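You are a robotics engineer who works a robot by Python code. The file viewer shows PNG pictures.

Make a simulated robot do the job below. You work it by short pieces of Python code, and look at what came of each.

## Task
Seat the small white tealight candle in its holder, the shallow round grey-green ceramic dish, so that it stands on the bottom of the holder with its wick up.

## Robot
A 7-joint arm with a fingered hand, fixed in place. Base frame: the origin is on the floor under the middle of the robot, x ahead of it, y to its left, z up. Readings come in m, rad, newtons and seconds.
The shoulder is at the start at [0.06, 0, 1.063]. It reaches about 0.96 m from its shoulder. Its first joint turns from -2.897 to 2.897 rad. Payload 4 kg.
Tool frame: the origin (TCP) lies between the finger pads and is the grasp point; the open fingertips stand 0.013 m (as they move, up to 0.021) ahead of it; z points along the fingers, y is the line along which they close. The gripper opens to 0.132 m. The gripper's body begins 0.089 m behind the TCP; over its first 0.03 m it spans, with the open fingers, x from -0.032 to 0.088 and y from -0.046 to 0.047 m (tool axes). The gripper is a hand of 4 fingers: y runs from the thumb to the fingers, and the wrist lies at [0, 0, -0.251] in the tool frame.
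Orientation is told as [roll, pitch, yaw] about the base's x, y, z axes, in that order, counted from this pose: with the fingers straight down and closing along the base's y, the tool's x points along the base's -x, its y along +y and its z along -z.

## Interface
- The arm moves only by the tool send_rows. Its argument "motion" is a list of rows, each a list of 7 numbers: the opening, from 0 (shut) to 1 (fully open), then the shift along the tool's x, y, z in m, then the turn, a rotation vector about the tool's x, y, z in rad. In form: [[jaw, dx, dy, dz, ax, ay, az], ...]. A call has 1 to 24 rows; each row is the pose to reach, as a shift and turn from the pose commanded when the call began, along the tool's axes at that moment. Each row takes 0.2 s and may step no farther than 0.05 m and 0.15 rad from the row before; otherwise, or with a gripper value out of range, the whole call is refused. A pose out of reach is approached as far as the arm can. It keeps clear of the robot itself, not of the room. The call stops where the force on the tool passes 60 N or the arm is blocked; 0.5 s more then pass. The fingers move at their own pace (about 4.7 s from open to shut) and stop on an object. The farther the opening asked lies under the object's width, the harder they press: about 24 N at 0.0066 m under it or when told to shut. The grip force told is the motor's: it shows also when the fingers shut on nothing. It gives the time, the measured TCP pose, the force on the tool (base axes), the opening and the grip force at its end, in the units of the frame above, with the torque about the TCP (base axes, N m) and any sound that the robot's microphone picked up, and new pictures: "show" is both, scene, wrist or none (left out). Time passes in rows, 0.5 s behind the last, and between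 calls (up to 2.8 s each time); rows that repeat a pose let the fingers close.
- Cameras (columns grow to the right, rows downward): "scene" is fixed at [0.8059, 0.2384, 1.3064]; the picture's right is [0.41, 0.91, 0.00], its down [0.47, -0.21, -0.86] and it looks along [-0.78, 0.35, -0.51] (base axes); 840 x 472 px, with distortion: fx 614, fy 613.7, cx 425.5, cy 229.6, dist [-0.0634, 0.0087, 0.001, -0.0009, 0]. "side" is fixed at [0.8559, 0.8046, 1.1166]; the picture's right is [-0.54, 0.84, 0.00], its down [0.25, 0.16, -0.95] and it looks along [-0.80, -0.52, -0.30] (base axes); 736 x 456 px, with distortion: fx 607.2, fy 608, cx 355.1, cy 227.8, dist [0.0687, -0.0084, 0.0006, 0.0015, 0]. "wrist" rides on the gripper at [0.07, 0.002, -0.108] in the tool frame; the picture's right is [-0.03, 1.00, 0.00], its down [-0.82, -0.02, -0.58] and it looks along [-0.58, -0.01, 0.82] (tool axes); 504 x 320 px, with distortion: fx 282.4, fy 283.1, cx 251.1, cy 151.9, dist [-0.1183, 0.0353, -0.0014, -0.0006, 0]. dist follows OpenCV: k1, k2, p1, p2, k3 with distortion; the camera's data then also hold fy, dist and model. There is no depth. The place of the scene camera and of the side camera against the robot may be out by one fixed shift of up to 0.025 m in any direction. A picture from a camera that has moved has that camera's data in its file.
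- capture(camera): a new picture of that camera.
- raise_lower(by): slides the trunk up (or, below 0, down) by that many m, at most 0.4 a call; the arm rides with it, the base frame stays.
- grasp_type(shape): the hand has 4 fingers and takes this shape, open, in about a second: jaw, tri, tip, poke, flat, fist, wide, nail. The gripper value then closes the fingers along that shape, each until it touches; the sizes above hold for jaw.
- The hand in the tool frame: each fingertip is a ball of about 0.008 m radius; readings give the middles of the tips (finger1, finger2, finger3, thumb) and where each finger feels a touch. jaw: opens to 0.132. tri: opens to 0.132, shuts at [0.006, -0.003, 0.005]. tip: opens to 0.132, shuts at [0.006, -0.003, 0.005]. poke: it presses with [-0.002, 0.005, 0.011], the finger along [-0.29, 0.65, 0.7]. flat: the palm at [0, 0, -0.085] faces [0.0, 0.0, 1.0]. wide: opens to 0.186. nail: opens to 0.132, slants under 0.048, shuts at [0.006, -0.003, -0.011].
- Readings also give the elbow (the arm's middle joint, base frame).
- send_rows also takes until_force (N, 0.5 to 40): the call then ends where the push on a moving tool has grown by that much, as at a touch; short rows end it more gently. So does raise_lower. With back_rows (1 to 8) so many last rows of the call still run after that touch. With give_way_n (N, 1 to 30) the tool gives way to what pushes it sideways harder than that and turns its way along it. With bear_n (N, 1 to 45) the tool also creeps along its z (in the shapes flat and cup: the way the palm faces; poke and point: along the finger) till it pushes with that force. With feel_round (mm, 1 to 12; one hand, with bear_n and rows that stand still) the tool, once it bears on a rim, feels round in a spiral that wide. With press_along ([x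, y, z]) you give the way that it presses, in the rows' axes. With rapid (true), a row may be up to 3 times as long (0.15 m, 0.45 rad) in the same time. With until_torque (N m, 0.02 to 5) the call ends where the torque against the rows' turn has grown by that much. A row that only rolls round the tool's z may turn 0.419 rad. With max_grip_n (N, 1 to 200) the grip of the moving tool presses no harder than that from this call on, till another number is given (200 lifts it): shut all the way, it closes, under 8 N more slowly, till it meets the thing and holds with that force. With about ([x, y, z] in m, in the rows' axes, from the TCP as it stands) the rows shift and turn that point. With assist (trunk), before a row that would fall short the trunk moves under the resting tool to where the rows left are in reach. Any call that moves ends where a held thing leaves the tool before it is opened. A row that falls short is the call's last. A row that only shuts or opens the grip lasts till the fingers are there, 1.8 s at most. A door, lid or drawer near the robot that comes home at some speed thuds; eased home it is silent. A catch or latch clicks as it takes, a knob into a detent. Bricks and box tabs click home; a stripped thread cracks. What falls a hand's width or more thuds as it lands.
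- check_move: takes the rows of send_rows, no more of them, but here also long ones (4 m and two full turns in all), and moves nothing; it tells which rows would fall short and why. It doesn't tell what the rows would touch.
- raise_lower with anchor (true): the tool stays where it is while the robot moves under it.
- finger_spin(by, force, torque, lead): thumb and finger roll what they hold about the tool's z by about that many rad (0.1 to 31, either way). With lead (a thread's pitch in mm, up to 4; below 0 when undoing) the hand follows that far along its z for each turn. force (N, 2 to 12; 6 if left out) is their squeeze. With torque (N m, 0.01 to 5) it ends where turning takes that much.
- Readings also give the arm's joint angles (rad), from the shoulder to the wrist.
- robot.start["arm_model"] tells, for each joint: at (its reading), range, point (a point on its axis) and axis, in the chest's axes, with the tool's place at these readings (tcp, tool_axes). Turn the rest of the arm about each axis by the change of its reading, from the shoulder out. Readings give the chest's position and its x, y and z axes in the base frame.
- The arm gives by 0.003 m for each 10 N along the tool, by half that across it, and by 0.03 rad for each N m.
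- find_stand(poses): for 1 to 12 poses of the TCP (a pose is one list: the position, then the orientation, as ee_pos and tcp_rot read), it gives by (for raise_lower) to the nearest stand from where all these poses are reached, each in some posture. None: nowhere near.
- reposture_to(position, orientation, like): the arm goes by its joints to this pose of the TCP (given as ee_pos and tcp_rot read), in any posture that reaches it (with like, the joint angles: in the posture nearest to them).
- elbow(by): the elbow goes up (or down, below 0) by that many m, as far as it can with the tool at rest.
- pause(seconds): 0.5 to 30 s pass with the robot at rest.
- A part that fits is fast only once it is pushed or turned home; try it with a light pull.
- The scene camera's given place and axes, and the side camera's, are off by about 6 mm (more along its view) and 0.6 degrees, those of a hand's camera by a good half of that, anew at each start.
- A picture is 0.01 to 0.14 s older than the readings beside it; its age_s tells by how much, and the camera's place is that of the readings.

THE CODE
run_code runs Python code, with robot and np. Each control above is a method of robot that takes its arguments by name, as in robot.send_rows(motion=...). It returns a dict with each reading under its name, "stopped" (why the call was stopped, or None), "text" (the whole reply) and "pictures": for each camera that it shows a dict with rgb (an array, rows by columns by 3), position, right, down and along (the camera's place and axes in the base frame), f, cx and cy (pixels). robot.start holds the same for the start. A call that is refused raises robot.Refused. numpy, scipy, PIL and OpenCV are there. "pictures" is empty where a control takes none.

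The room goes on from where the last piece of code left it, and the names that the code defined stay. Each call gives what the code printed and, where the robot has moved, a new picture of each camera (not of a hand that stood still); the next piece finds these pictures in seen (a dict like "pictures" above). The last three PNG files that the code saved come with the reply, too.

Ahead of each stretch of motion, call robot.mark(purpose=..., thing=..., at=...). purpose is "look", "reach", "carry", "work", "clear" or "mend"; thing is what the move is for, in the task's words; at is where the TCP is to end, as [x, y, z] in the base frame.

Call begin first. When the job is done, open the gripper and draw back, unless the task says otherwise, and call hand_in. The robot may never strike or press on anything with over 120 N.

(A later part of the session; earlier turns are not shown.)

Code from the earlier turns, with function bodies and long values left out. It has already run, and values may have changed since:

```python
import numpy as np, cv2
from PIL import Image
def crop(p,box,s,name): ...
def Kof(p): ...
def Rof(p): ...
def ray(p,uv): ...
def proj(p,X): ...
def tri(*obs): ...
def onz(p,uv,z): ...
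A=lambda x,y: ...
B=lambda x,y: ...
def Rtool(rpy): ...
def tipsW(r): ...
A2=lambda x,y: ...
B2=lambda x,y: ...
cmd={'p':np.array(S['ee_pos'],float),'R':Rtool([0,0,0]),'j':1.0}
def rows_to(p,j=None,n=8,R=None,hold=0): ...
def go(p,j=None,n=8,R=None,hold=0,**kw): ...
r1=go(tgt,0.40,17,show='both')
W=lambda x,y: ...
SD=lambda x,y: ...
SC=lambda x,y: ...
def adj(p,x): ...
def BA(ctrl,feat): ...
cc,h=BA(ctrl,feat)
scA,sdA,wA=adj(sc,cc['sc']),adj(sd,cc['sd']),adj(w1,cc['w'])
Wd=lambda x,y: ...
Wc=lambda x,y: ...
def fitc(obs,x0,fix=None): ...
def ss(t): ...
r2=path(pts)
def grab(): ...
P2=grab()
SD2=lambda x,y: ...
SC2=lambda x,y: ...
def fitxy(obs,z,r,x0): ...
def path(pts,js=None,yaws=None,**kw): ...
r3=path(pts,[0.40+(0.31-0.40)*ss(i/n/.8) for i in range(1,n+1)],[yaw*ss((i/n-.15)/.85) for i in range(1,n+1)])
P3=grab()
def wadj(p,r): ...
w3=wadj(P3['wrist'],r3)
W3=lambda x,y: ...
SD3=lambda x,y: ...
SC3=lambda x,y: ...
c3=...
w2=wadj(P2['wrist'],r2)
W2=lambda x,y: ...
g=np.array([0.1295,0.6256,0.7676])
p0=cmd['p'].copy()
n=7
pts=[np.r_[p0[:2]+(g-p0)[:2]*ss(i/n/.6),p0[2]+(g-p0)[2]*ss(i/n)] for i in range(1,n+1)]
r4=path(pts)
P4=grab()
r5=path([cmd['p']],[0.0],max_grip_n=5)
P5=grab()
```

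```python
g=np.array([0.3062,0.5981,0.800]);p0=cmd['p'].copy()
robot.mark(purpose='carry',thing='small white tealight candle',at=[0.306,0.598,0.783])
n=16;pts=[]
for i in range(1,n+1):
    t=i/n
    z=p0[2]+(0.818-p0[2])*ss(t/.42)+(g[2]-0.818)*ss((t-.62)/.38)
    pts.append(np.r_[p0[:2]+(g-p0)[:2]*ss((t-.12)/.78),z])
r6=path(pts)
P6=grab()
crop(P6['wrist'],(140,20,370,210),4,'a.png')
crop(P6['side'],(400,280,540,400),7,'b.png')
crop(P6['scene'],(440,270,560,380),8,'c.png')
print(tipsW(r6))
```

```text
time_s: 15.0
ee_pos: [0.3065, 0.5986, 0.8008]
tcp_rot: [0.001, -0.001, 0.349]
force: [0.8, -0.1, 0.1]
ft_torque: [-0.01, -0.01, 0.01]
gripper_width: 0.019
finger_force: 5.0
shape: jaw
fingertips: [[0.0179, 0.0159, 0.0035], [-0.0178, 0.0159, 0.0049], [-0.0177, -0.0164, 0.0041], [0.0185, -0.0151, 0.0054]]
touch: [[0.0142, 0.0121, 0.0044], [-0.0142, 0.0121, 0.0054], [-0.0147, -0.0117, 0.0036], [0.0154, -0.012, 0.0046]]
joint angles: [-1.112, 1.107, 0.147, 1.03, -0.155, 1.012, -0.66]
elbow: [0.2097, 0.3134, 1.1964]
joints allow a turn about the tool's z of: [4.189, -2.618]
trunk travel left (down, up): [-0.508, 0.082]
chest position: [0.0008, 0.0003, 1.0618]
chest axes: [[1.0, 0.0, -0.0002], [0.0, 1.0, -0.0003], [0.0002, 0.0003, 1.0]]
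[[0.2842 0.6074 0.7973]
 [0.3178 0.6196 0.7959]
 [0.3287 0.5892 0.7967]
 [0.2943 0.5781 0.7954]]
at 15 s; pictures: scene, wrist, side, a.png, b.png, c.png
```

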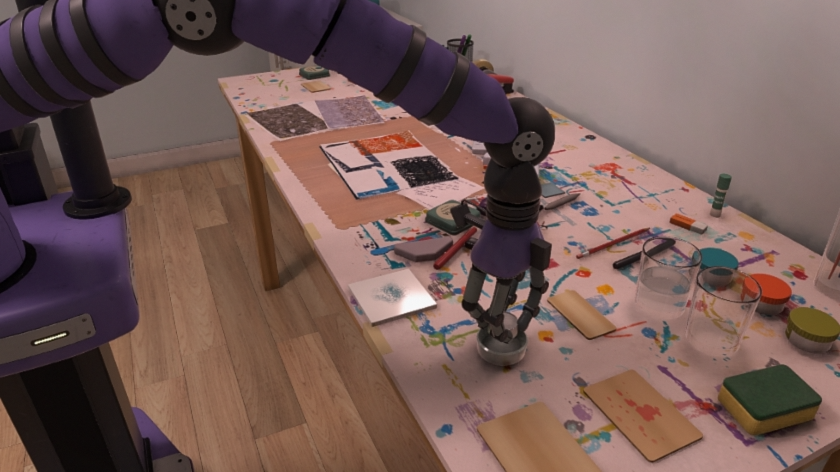

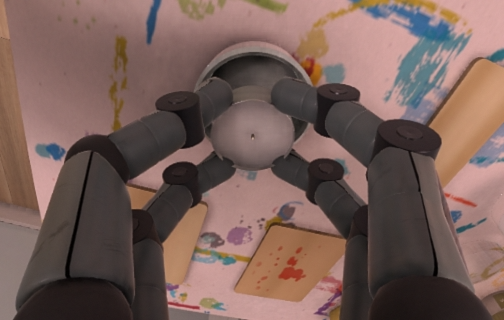

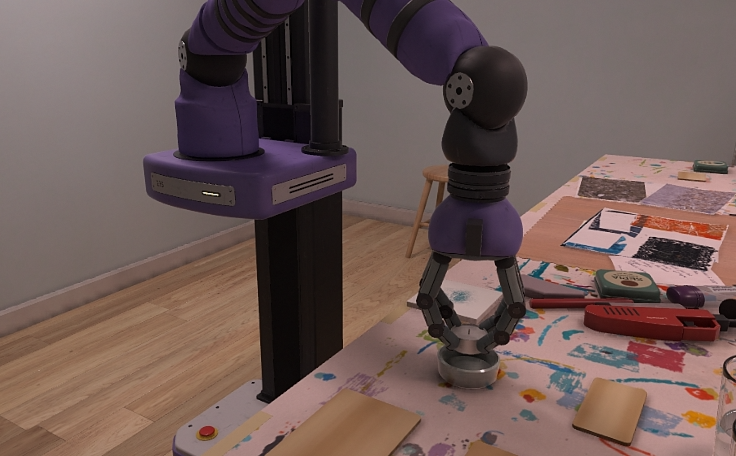

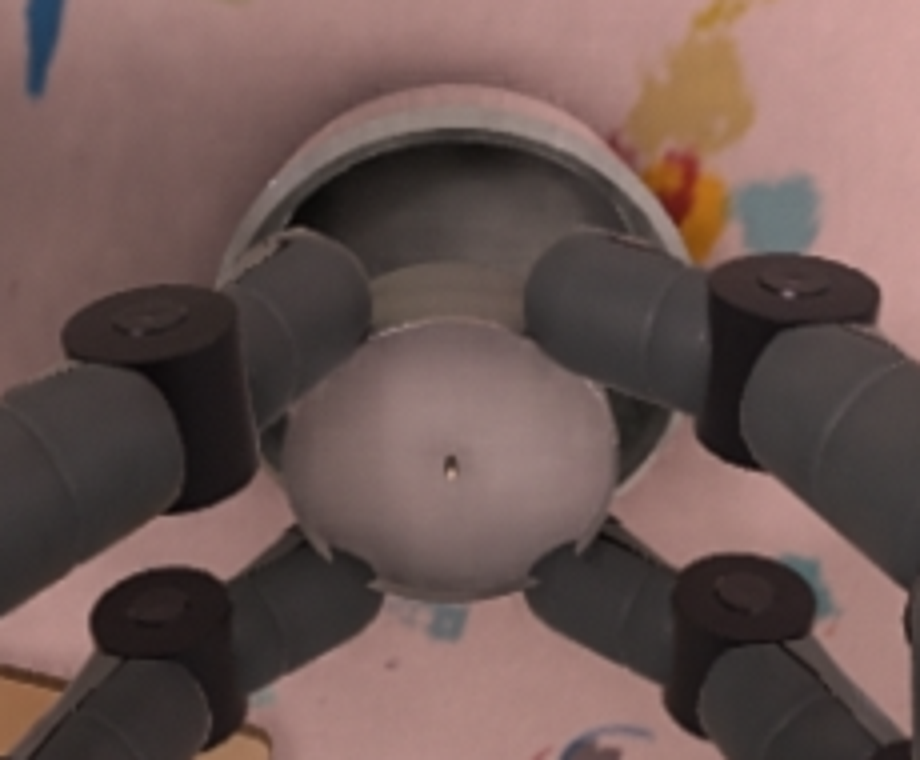

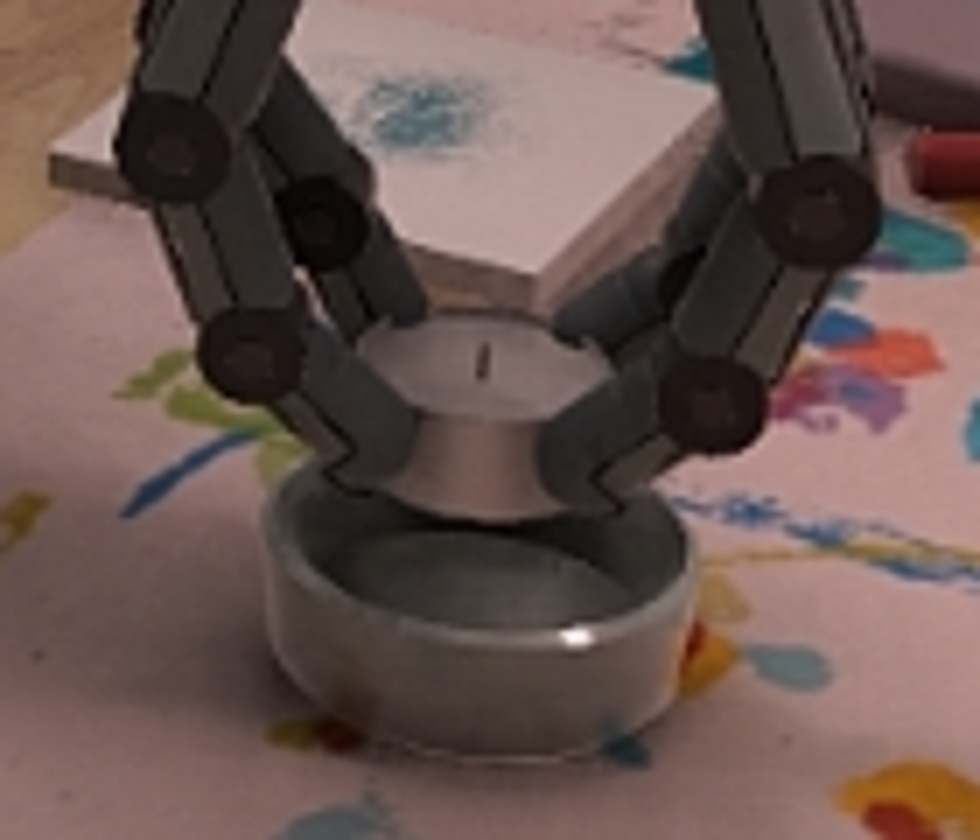

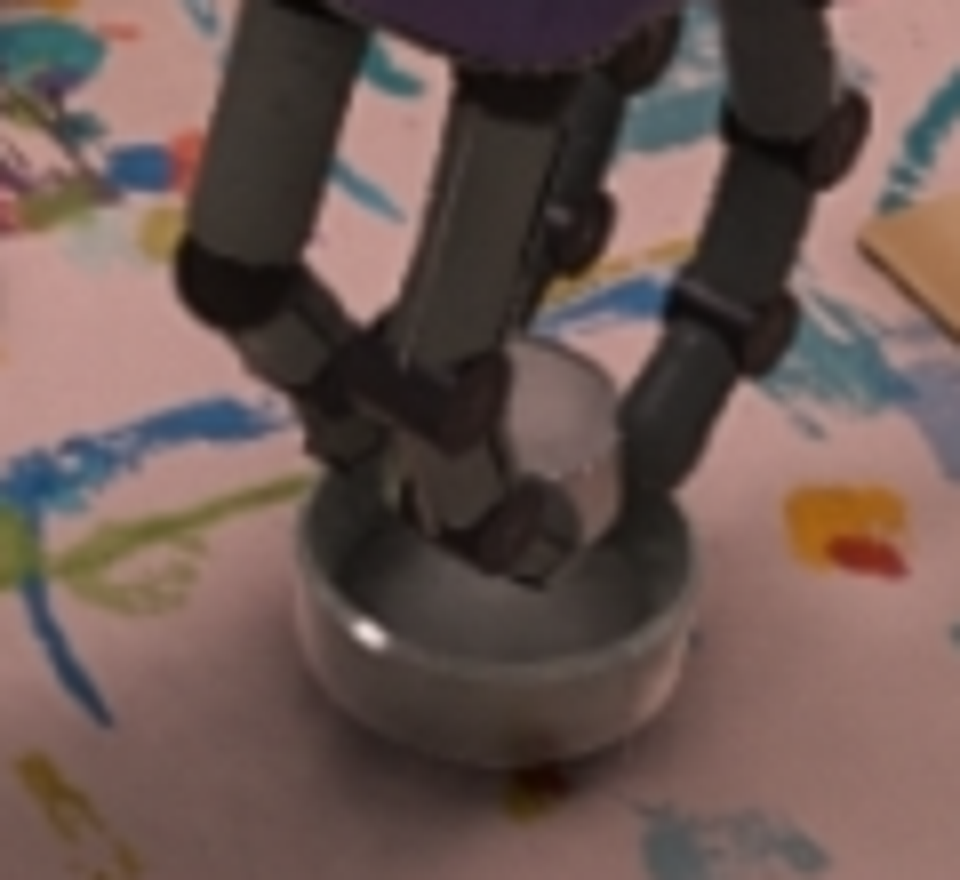

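```python
w6=wadj(P6['wrist'],r6);W6=lambda x,y:(140+x/4-.5,20+y/4-.5);SD6=lambda x,y:(400+x/7-.5,280+y/7-.5)
print('wick',*tri((w6,W6(451,461)),(sdA,SD6(481,381))))
d6=fitxy([(w6,W6(*q)) for q in [(450,105),(270,185),(218,278),(686,255),(660,450),(620,494),(262,460),(590,152)]],.7724,.0329,[.306,.598])
im=np.array(Image.fromarray(P6['wrist']['rgb']).crop((140,20,370,210)).resize((920,760),Image.BICUBIC))
th=np.linspace(0,2*np.pi,60)
for r_,z_,col in [(.0329,.7724,(0,255,0)),(.0297,.7724,(255,255,0)),(.0329,.7505,(0,0,255))]:
    for u in (proj(w6,np.c_[d6[0]+r_*np.cos(th),d6[1]+r_*np.sin(th),0*th+z_])+.5-[140,20])*4: cv2.circle(im,(int(u[0]),int(u[1])),2,col,-1)
Image.fromarray(im).save('a.png')
```

```text
wick [0.3069 0.5977 0.7984] [0.0001, 0.0001]
[0.3064 0.5983] [ 0.2 -0.1 -0.3 -0.2 -0.4 -0.3 -1.  -1. ]
at 15 s; pictures: a.png
```

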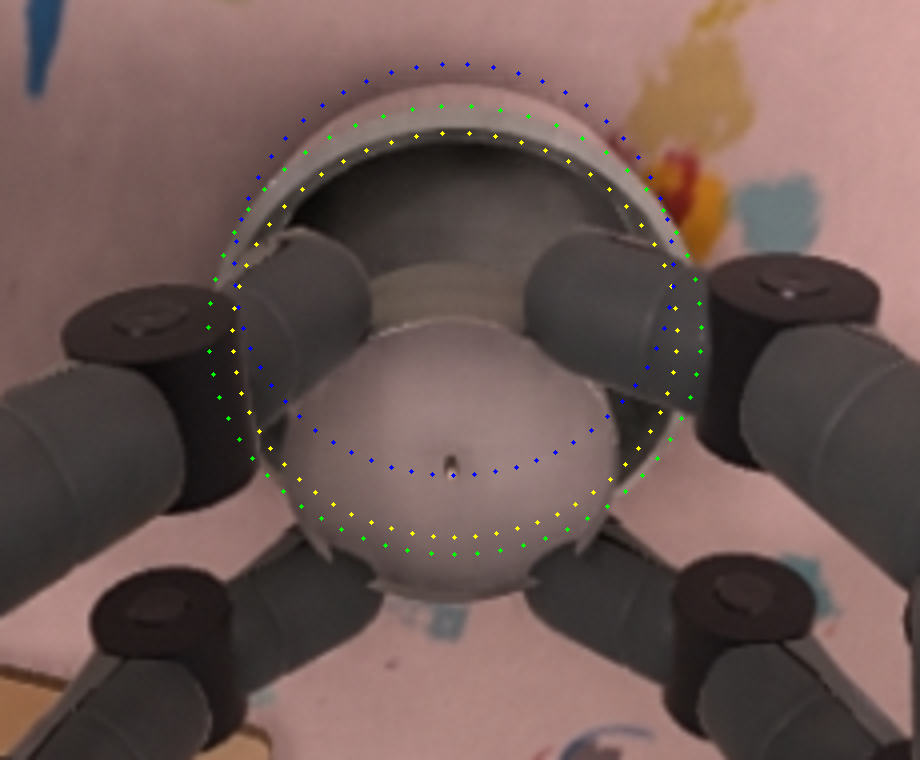

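```python
p0=cmd['p'].copy()
zs=[0.797,0.793,0.7895,0.787,0.7855,0.7843,0.7832,0.7822,0.7812,0.7802]
r7=path([[0.3060,0.5981,z] for z in zs],until_force=2.0)
P7=grab()
crop(P7['wrist'],(140,20,370,210),4,'a.png')
crop(P7['side'],(400,280,540,400),7,'b.png')
crop(P7['scene'],(440,270,560,380),8,'c.png')
print(tipsW(r7),r7['stopped'])
```

```text
time_s: 17.0
ee_pos: [0.3063, 0.5984, 0.7859]
tcp_rot: [0.001, 0.001, 0.349]
force: [-0.4, -0.6, 1.9]
ft_torque: [-0.09, 0.07, 0.0]
gripper_width: 0.0175
finger_force: 5.1
shape: jaw
fingertips: [[0.0176, 0.0164, 0.0044], [-0.0178, 0.0159, 0.0049], [-0.0179, -0.0162, 0.0047], [0.0185, -0.0151, 0.0054]]
touch: [[0.0152, 0.0122, 0.0051], [-0.0134, 0.0135, 0.0048], [-0.0151, -0.0121, 0.006], [0.0171, -0.0127, 0.0079]]
joint angles: [-1.114, 1.131, 0.147, 1.025, -0.159, 0.995, -0.658]
elbow: [0.2085, 0.3157, 1.1843]
joints allow a turn about the tool's z of: [4.189, -2.618]
trunk travel left (down, up): [-0.508, 0.082]
chest position: [0.0007, 0.0001, 1.0618]
chest axes: [[1.0, 0.0, -0.0001], [0.0, 1.0, 0.0], [0.0001, 0.0, 1.0]]
stopped in row 7: the force on the tool changed by as much as was asked; the commanded pose now lies on the row's line, as far along as the tool got
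[[0.2841 0.6078 0.7815]
 [0.3176 0.6194 0.781 ]
 [0.3287 0.5893 0.7812]
 [0.2941 0.5779 0.7805]] stopped in row 7: the force on the tool changed by as much as was asked; the commanded pose now lies on the row's line, as far along as the tool got
at 17 s; pictures: scene, wrist, side, a.png, b.png, c.png
```

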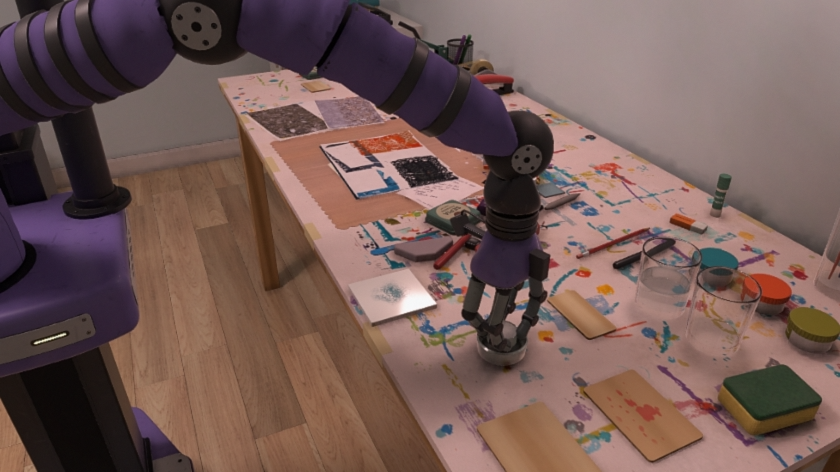

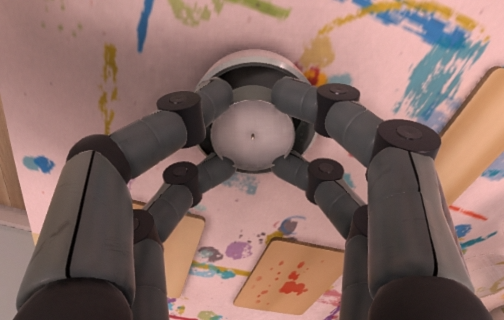

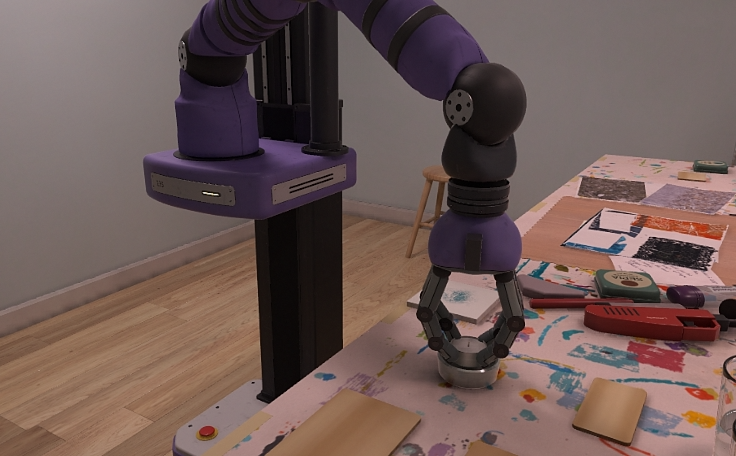

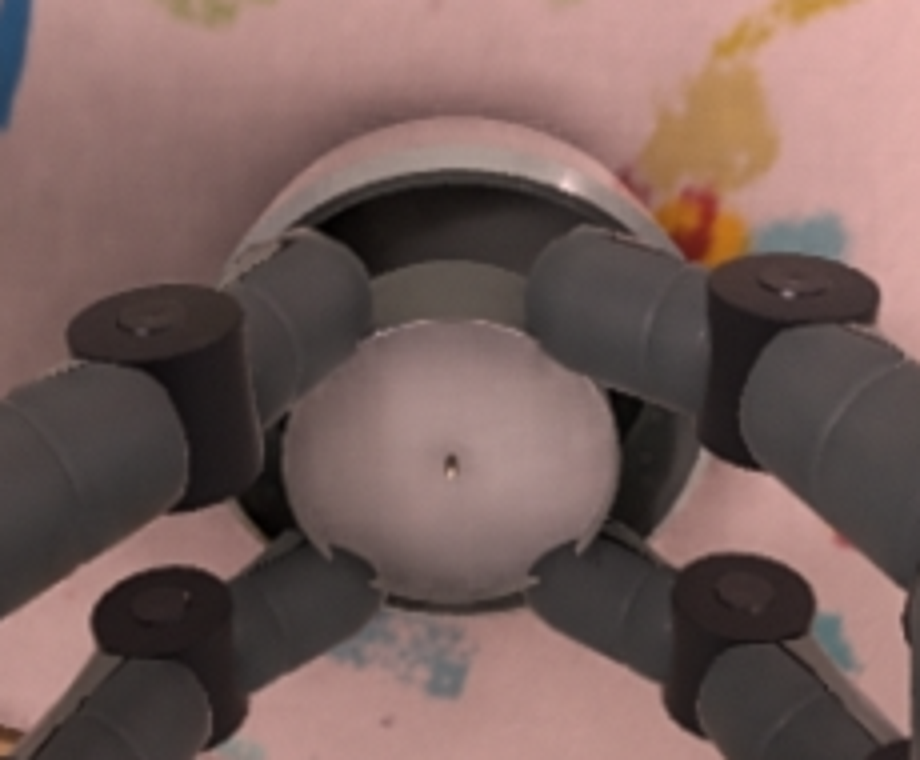

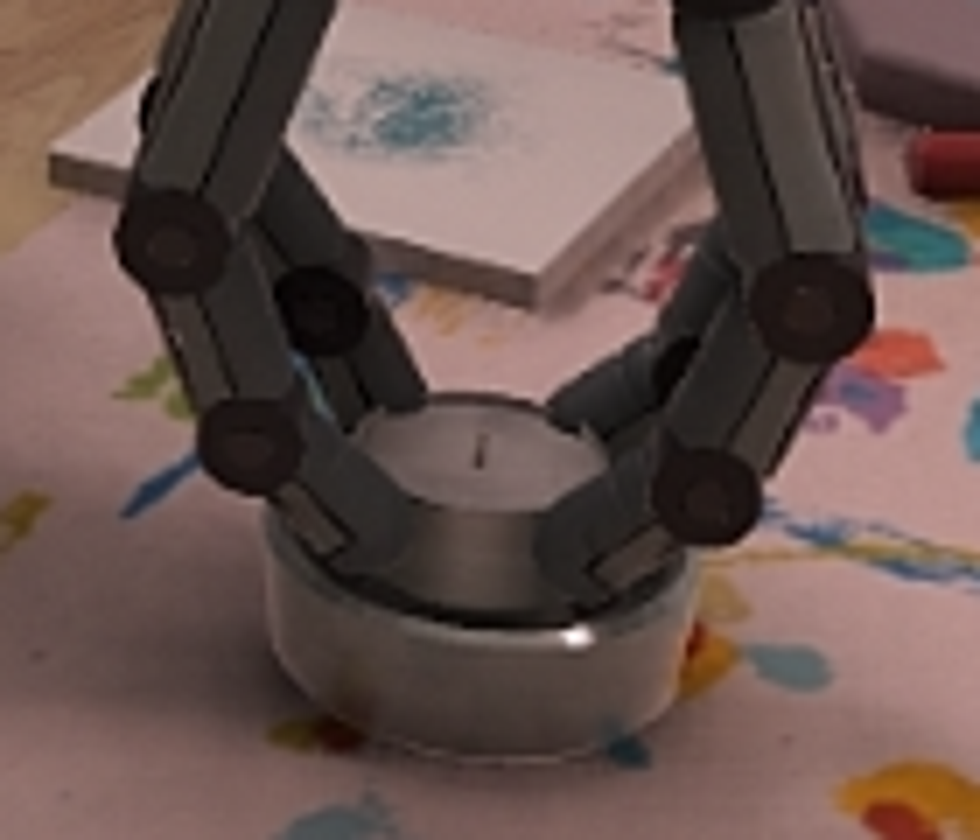

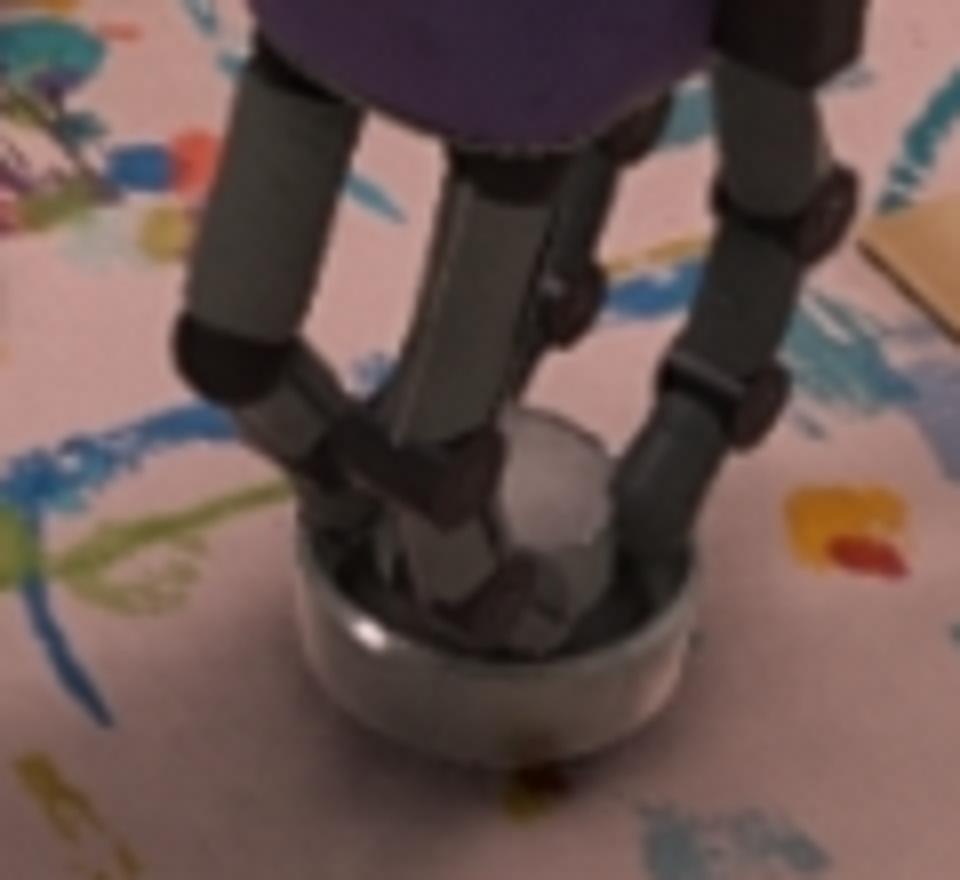

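```python
p0=cmd['p'].copy()
robot.mark(purpose='clear',thing='small white tealight candle',at=[0.306,0.598,0.788])
js=[0.135,0.16,0.16,0.185,0.185,0.21,0.235]
dz=[0.0005,0.001,0.0014,0.0018,0.0021,0.0025,0.003]
r8=path([p0+[0,0,d] for d in dz],js)
P8=grab()
crop(P8['wrist'],(140,20,370,210),4,'a.png')
crop(P8['side'],(400,280,540,400),7,'b.png')
crop(P8['scene'],(440,270,560,380),8,'c.png')
print(tipsW(r8),r8['stopped'])
```

```text
time_s: 19.0
ee_pos: [0.3058, 0.5978, 0.7894]
tcp_rot: [0.003, -0.001, 0.349]
force: [0.5, -0.3, -0.9]
ft_torque: [0.0, -0.01, 0.0]
gripper_width: 0.0309
finger_force: 0.1
shape: jaw
fingertips: [[0.0184, 0.0224, 0.0049], [-0.0183, 0.0232, 0.0049], [-0.0186, -0.0224, 0.0048], [0.0173, -0.0235, 0.0051]]
joint angles: [-1.114, 1.124, 0.147, 1.03, -0.159, 0.995, -0.656]
elbow: [0.2108, 0.3178, 1.1891]
joints allow a turn about the tool's z of: [4.189, -2.618]
trunk travel left (down, up): [-0.508, 0.082]
chest position: [0.0007, 0.0002, 1.0618]
chest axes: [[1.0, 0.0, -0.0001], [0.0, 1.0, -0.0001], [0.0001, 0.0001, 1.0]]
[[0.2808 0.6126 0.7845]
 [0.3151 0.6259 0.7846]
 [0.3309 0.5831 0.7846]
 [0.2976 0.5698 0.7842]] None
at 19 s; pictures: scene, wrist, side, a.png, b.png, c.png
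```

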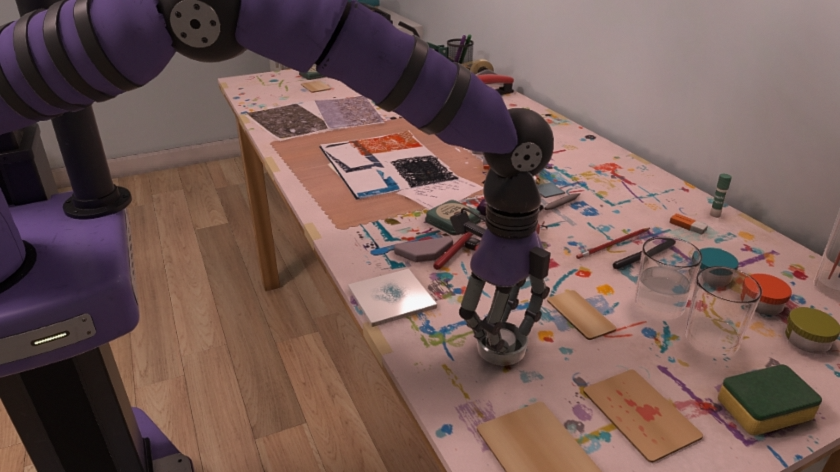

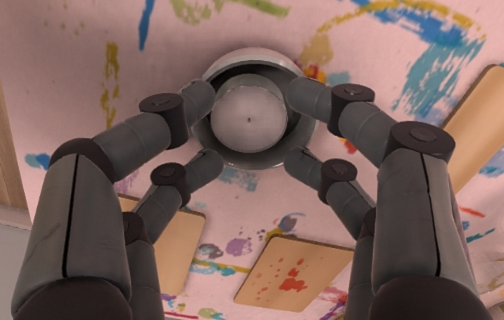

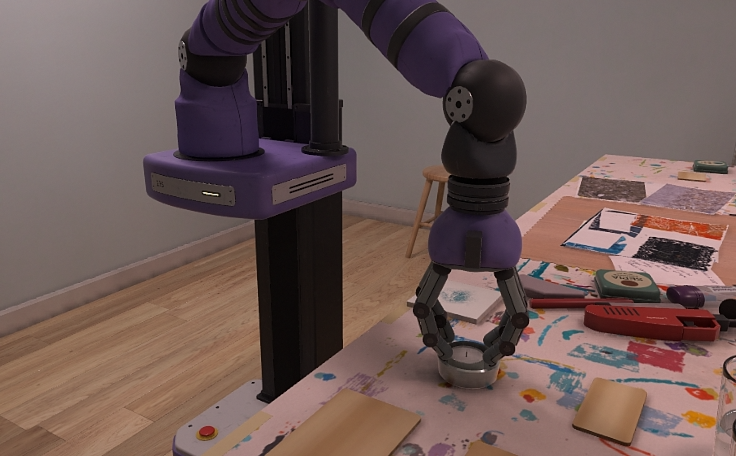

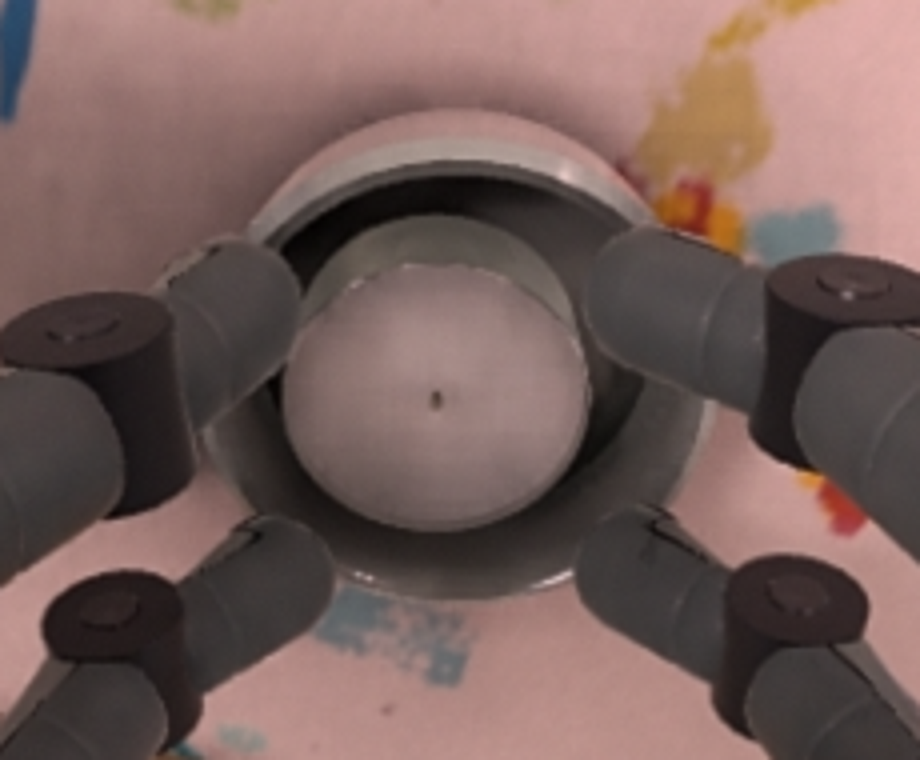

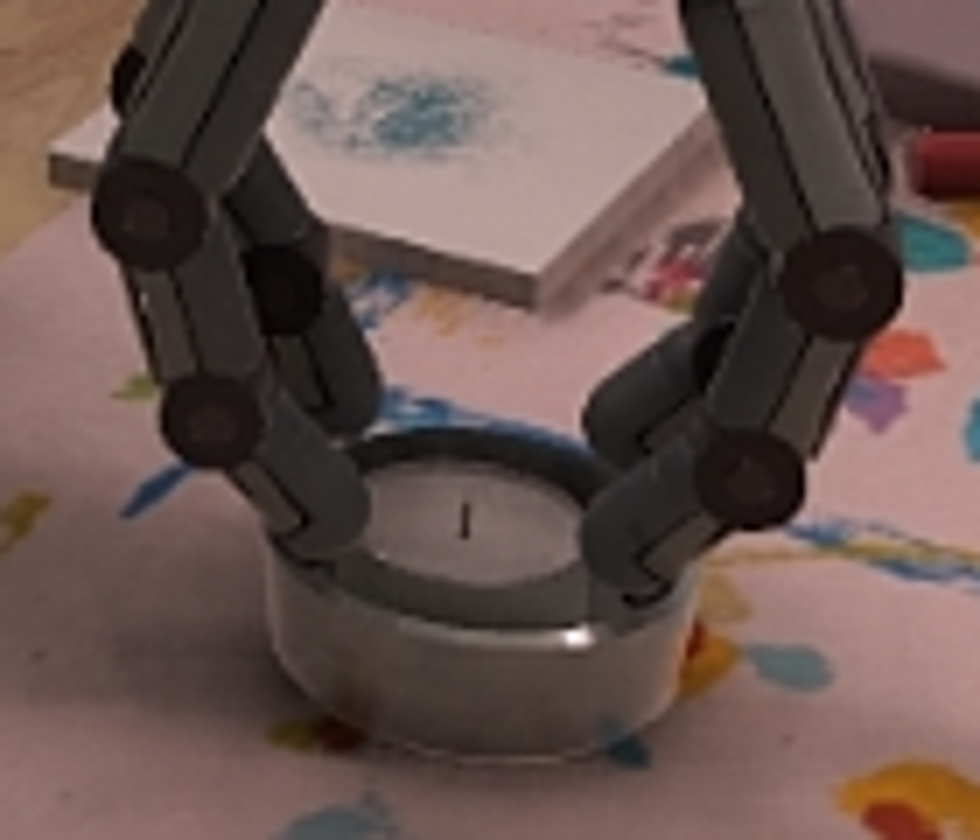

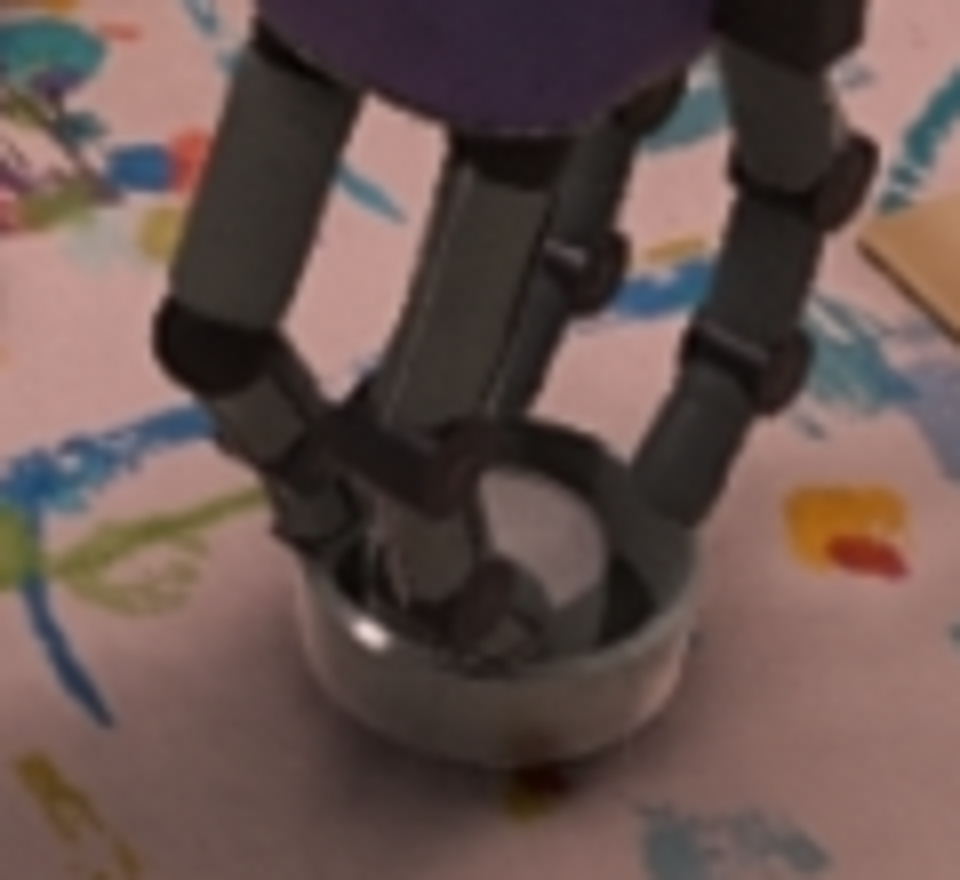

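```python
g=np.array([0.306,0.56,0.93]);p0=cmd['p'].copy()
robot.mark(purpose='clear',thing='small white tealight candle',at=list(map(float,g)))
n=12
pts=[np.r_[p0[:2]+(g-p0)[:2]*ss((i/n-.25)/.75),p0[2]+(g-p0)[2]*ss(i/n)] for i in range(1,n+1)]
js=[0.235+(0.7-0.235)*max(0,(i-1)/(n-1)) for i in range(1,n+1)]
r9=path(pts,js)
P9=grab()
crop(P9['wrist'],(240,10,360,110),8,'a.png')
crop(P9['side'],(420,305,550,405),8,'b.png')
crop(P9['scene'],(440,275,560,385),8,'c.png')
w8=wadj(P8['wrist'],r8)
print('wick base',*tri((w8,W6(436,396)),(sdA,SD6(465,539))))
```

```text
time_s: 21.8
ee_pos: [0.307, 0.5592, 0.9304]
tcp_rot: [0.003, -0.001, 0.349]
force: [-0.2, 0.5, 0.4]
ft_torque: [-0.01, 0.01, -0.01]
gripper_width: 0.0884
finger_force: 0.0
shape: jaw
fingertips: [[0.0177, 0.0546, 0.005], [-0.0183, 0.0537, 0.0059], [-0.0177, -0.0529, 0.005], [0.0179, -0.0541, 0.004]]
joint angles: [-1.061, 0.824, 0.176, 1.192, -0.143, 1.136, -0.677]
elbow: [0.1975, 0.2628, 1.2849]
joints allow a turn about the tool's z of: [4.189, -2.618]
trunk travel left (down, up): [-0.508, 0.082]
chest position: [0.0008, 0.0002, 1.0618]
chest axes: [[1.0, 0.0, -0.0002], [0.0, 1.0, -0.0002], [0.0002, 0.0002, 1.0]]
wick base [0.3071 0.596  0.7713] [0.0004, 0.0004]
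at 22 s; pictures: scene, wrist, side, a.png, b.png, c.png
```

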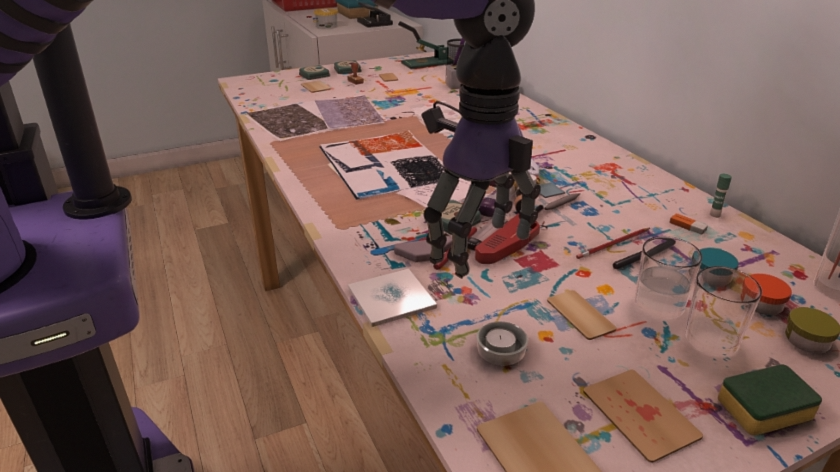

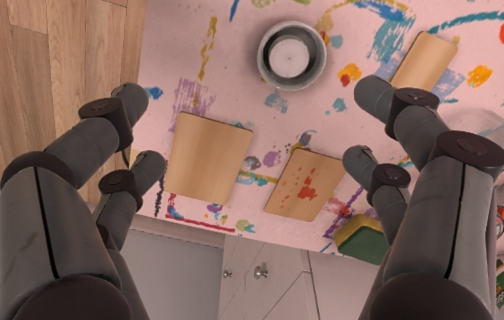

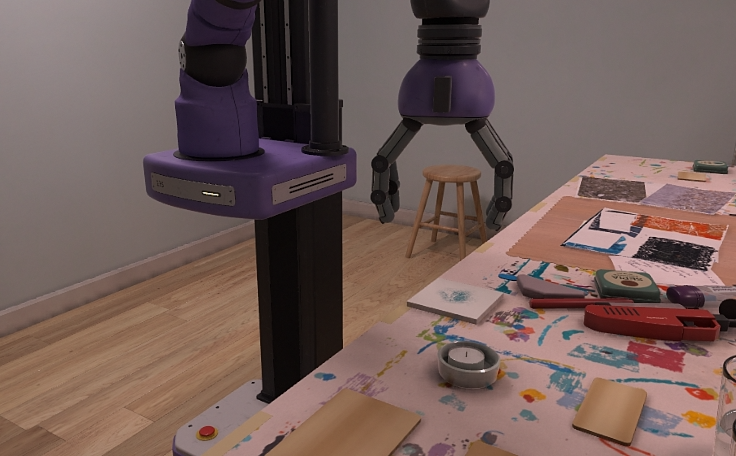

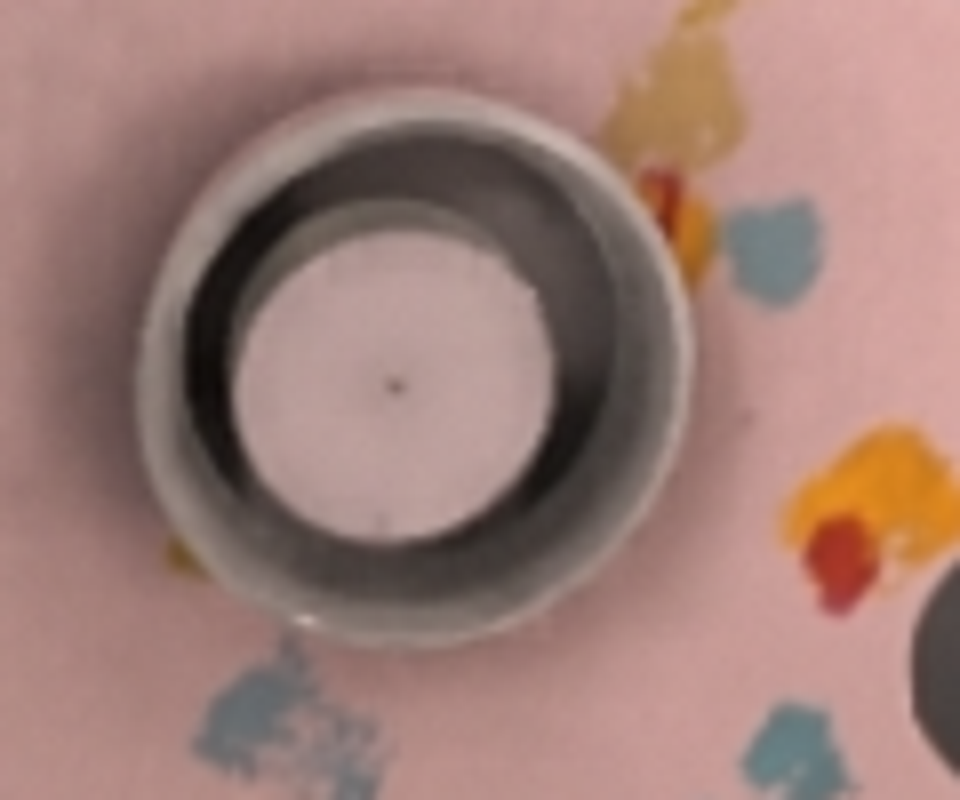

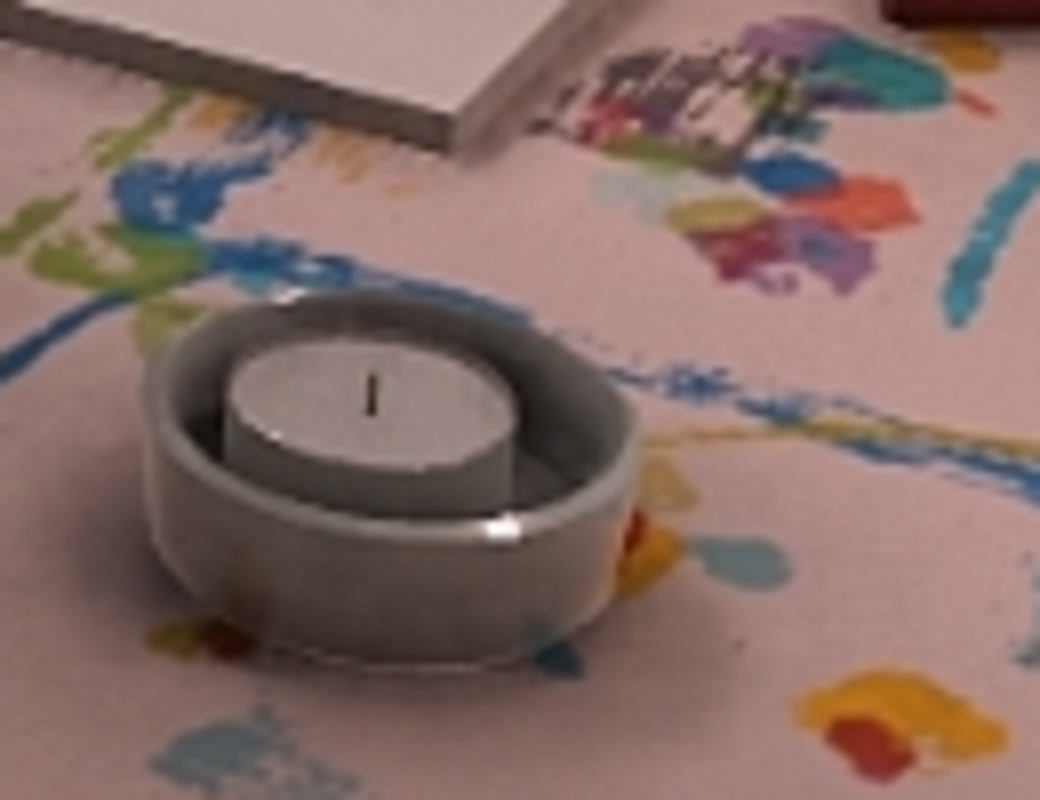

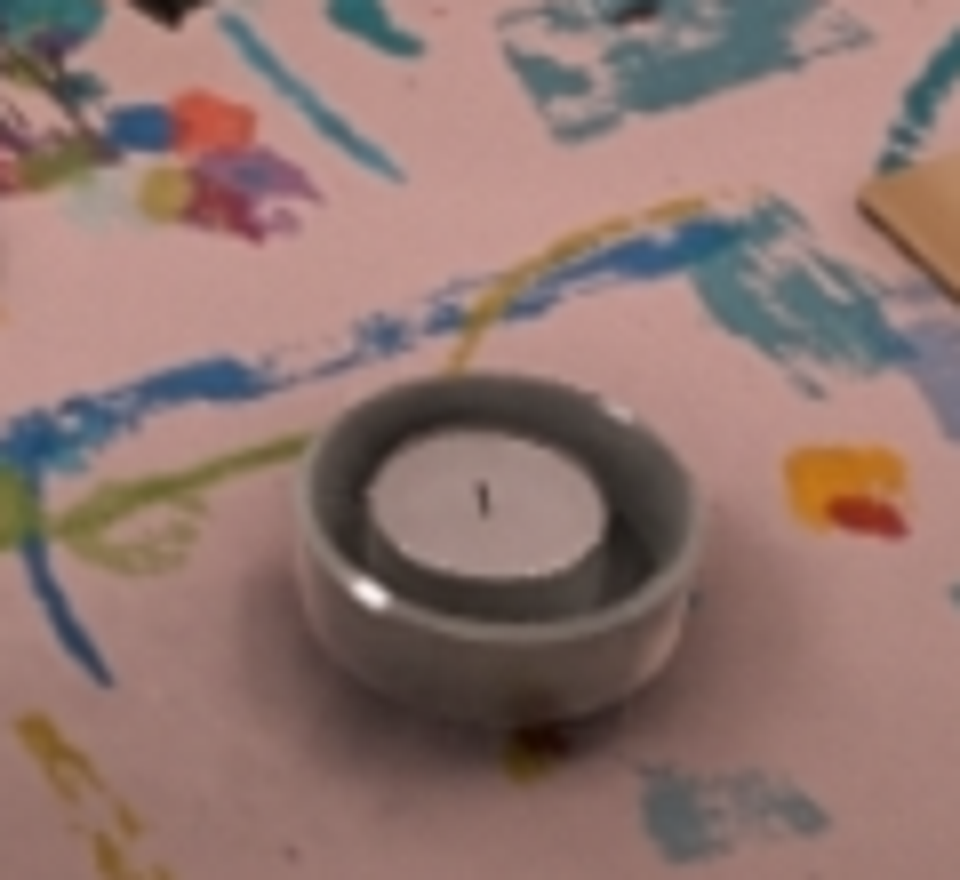

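Request:
hand_in()

```text
Handed in.
```

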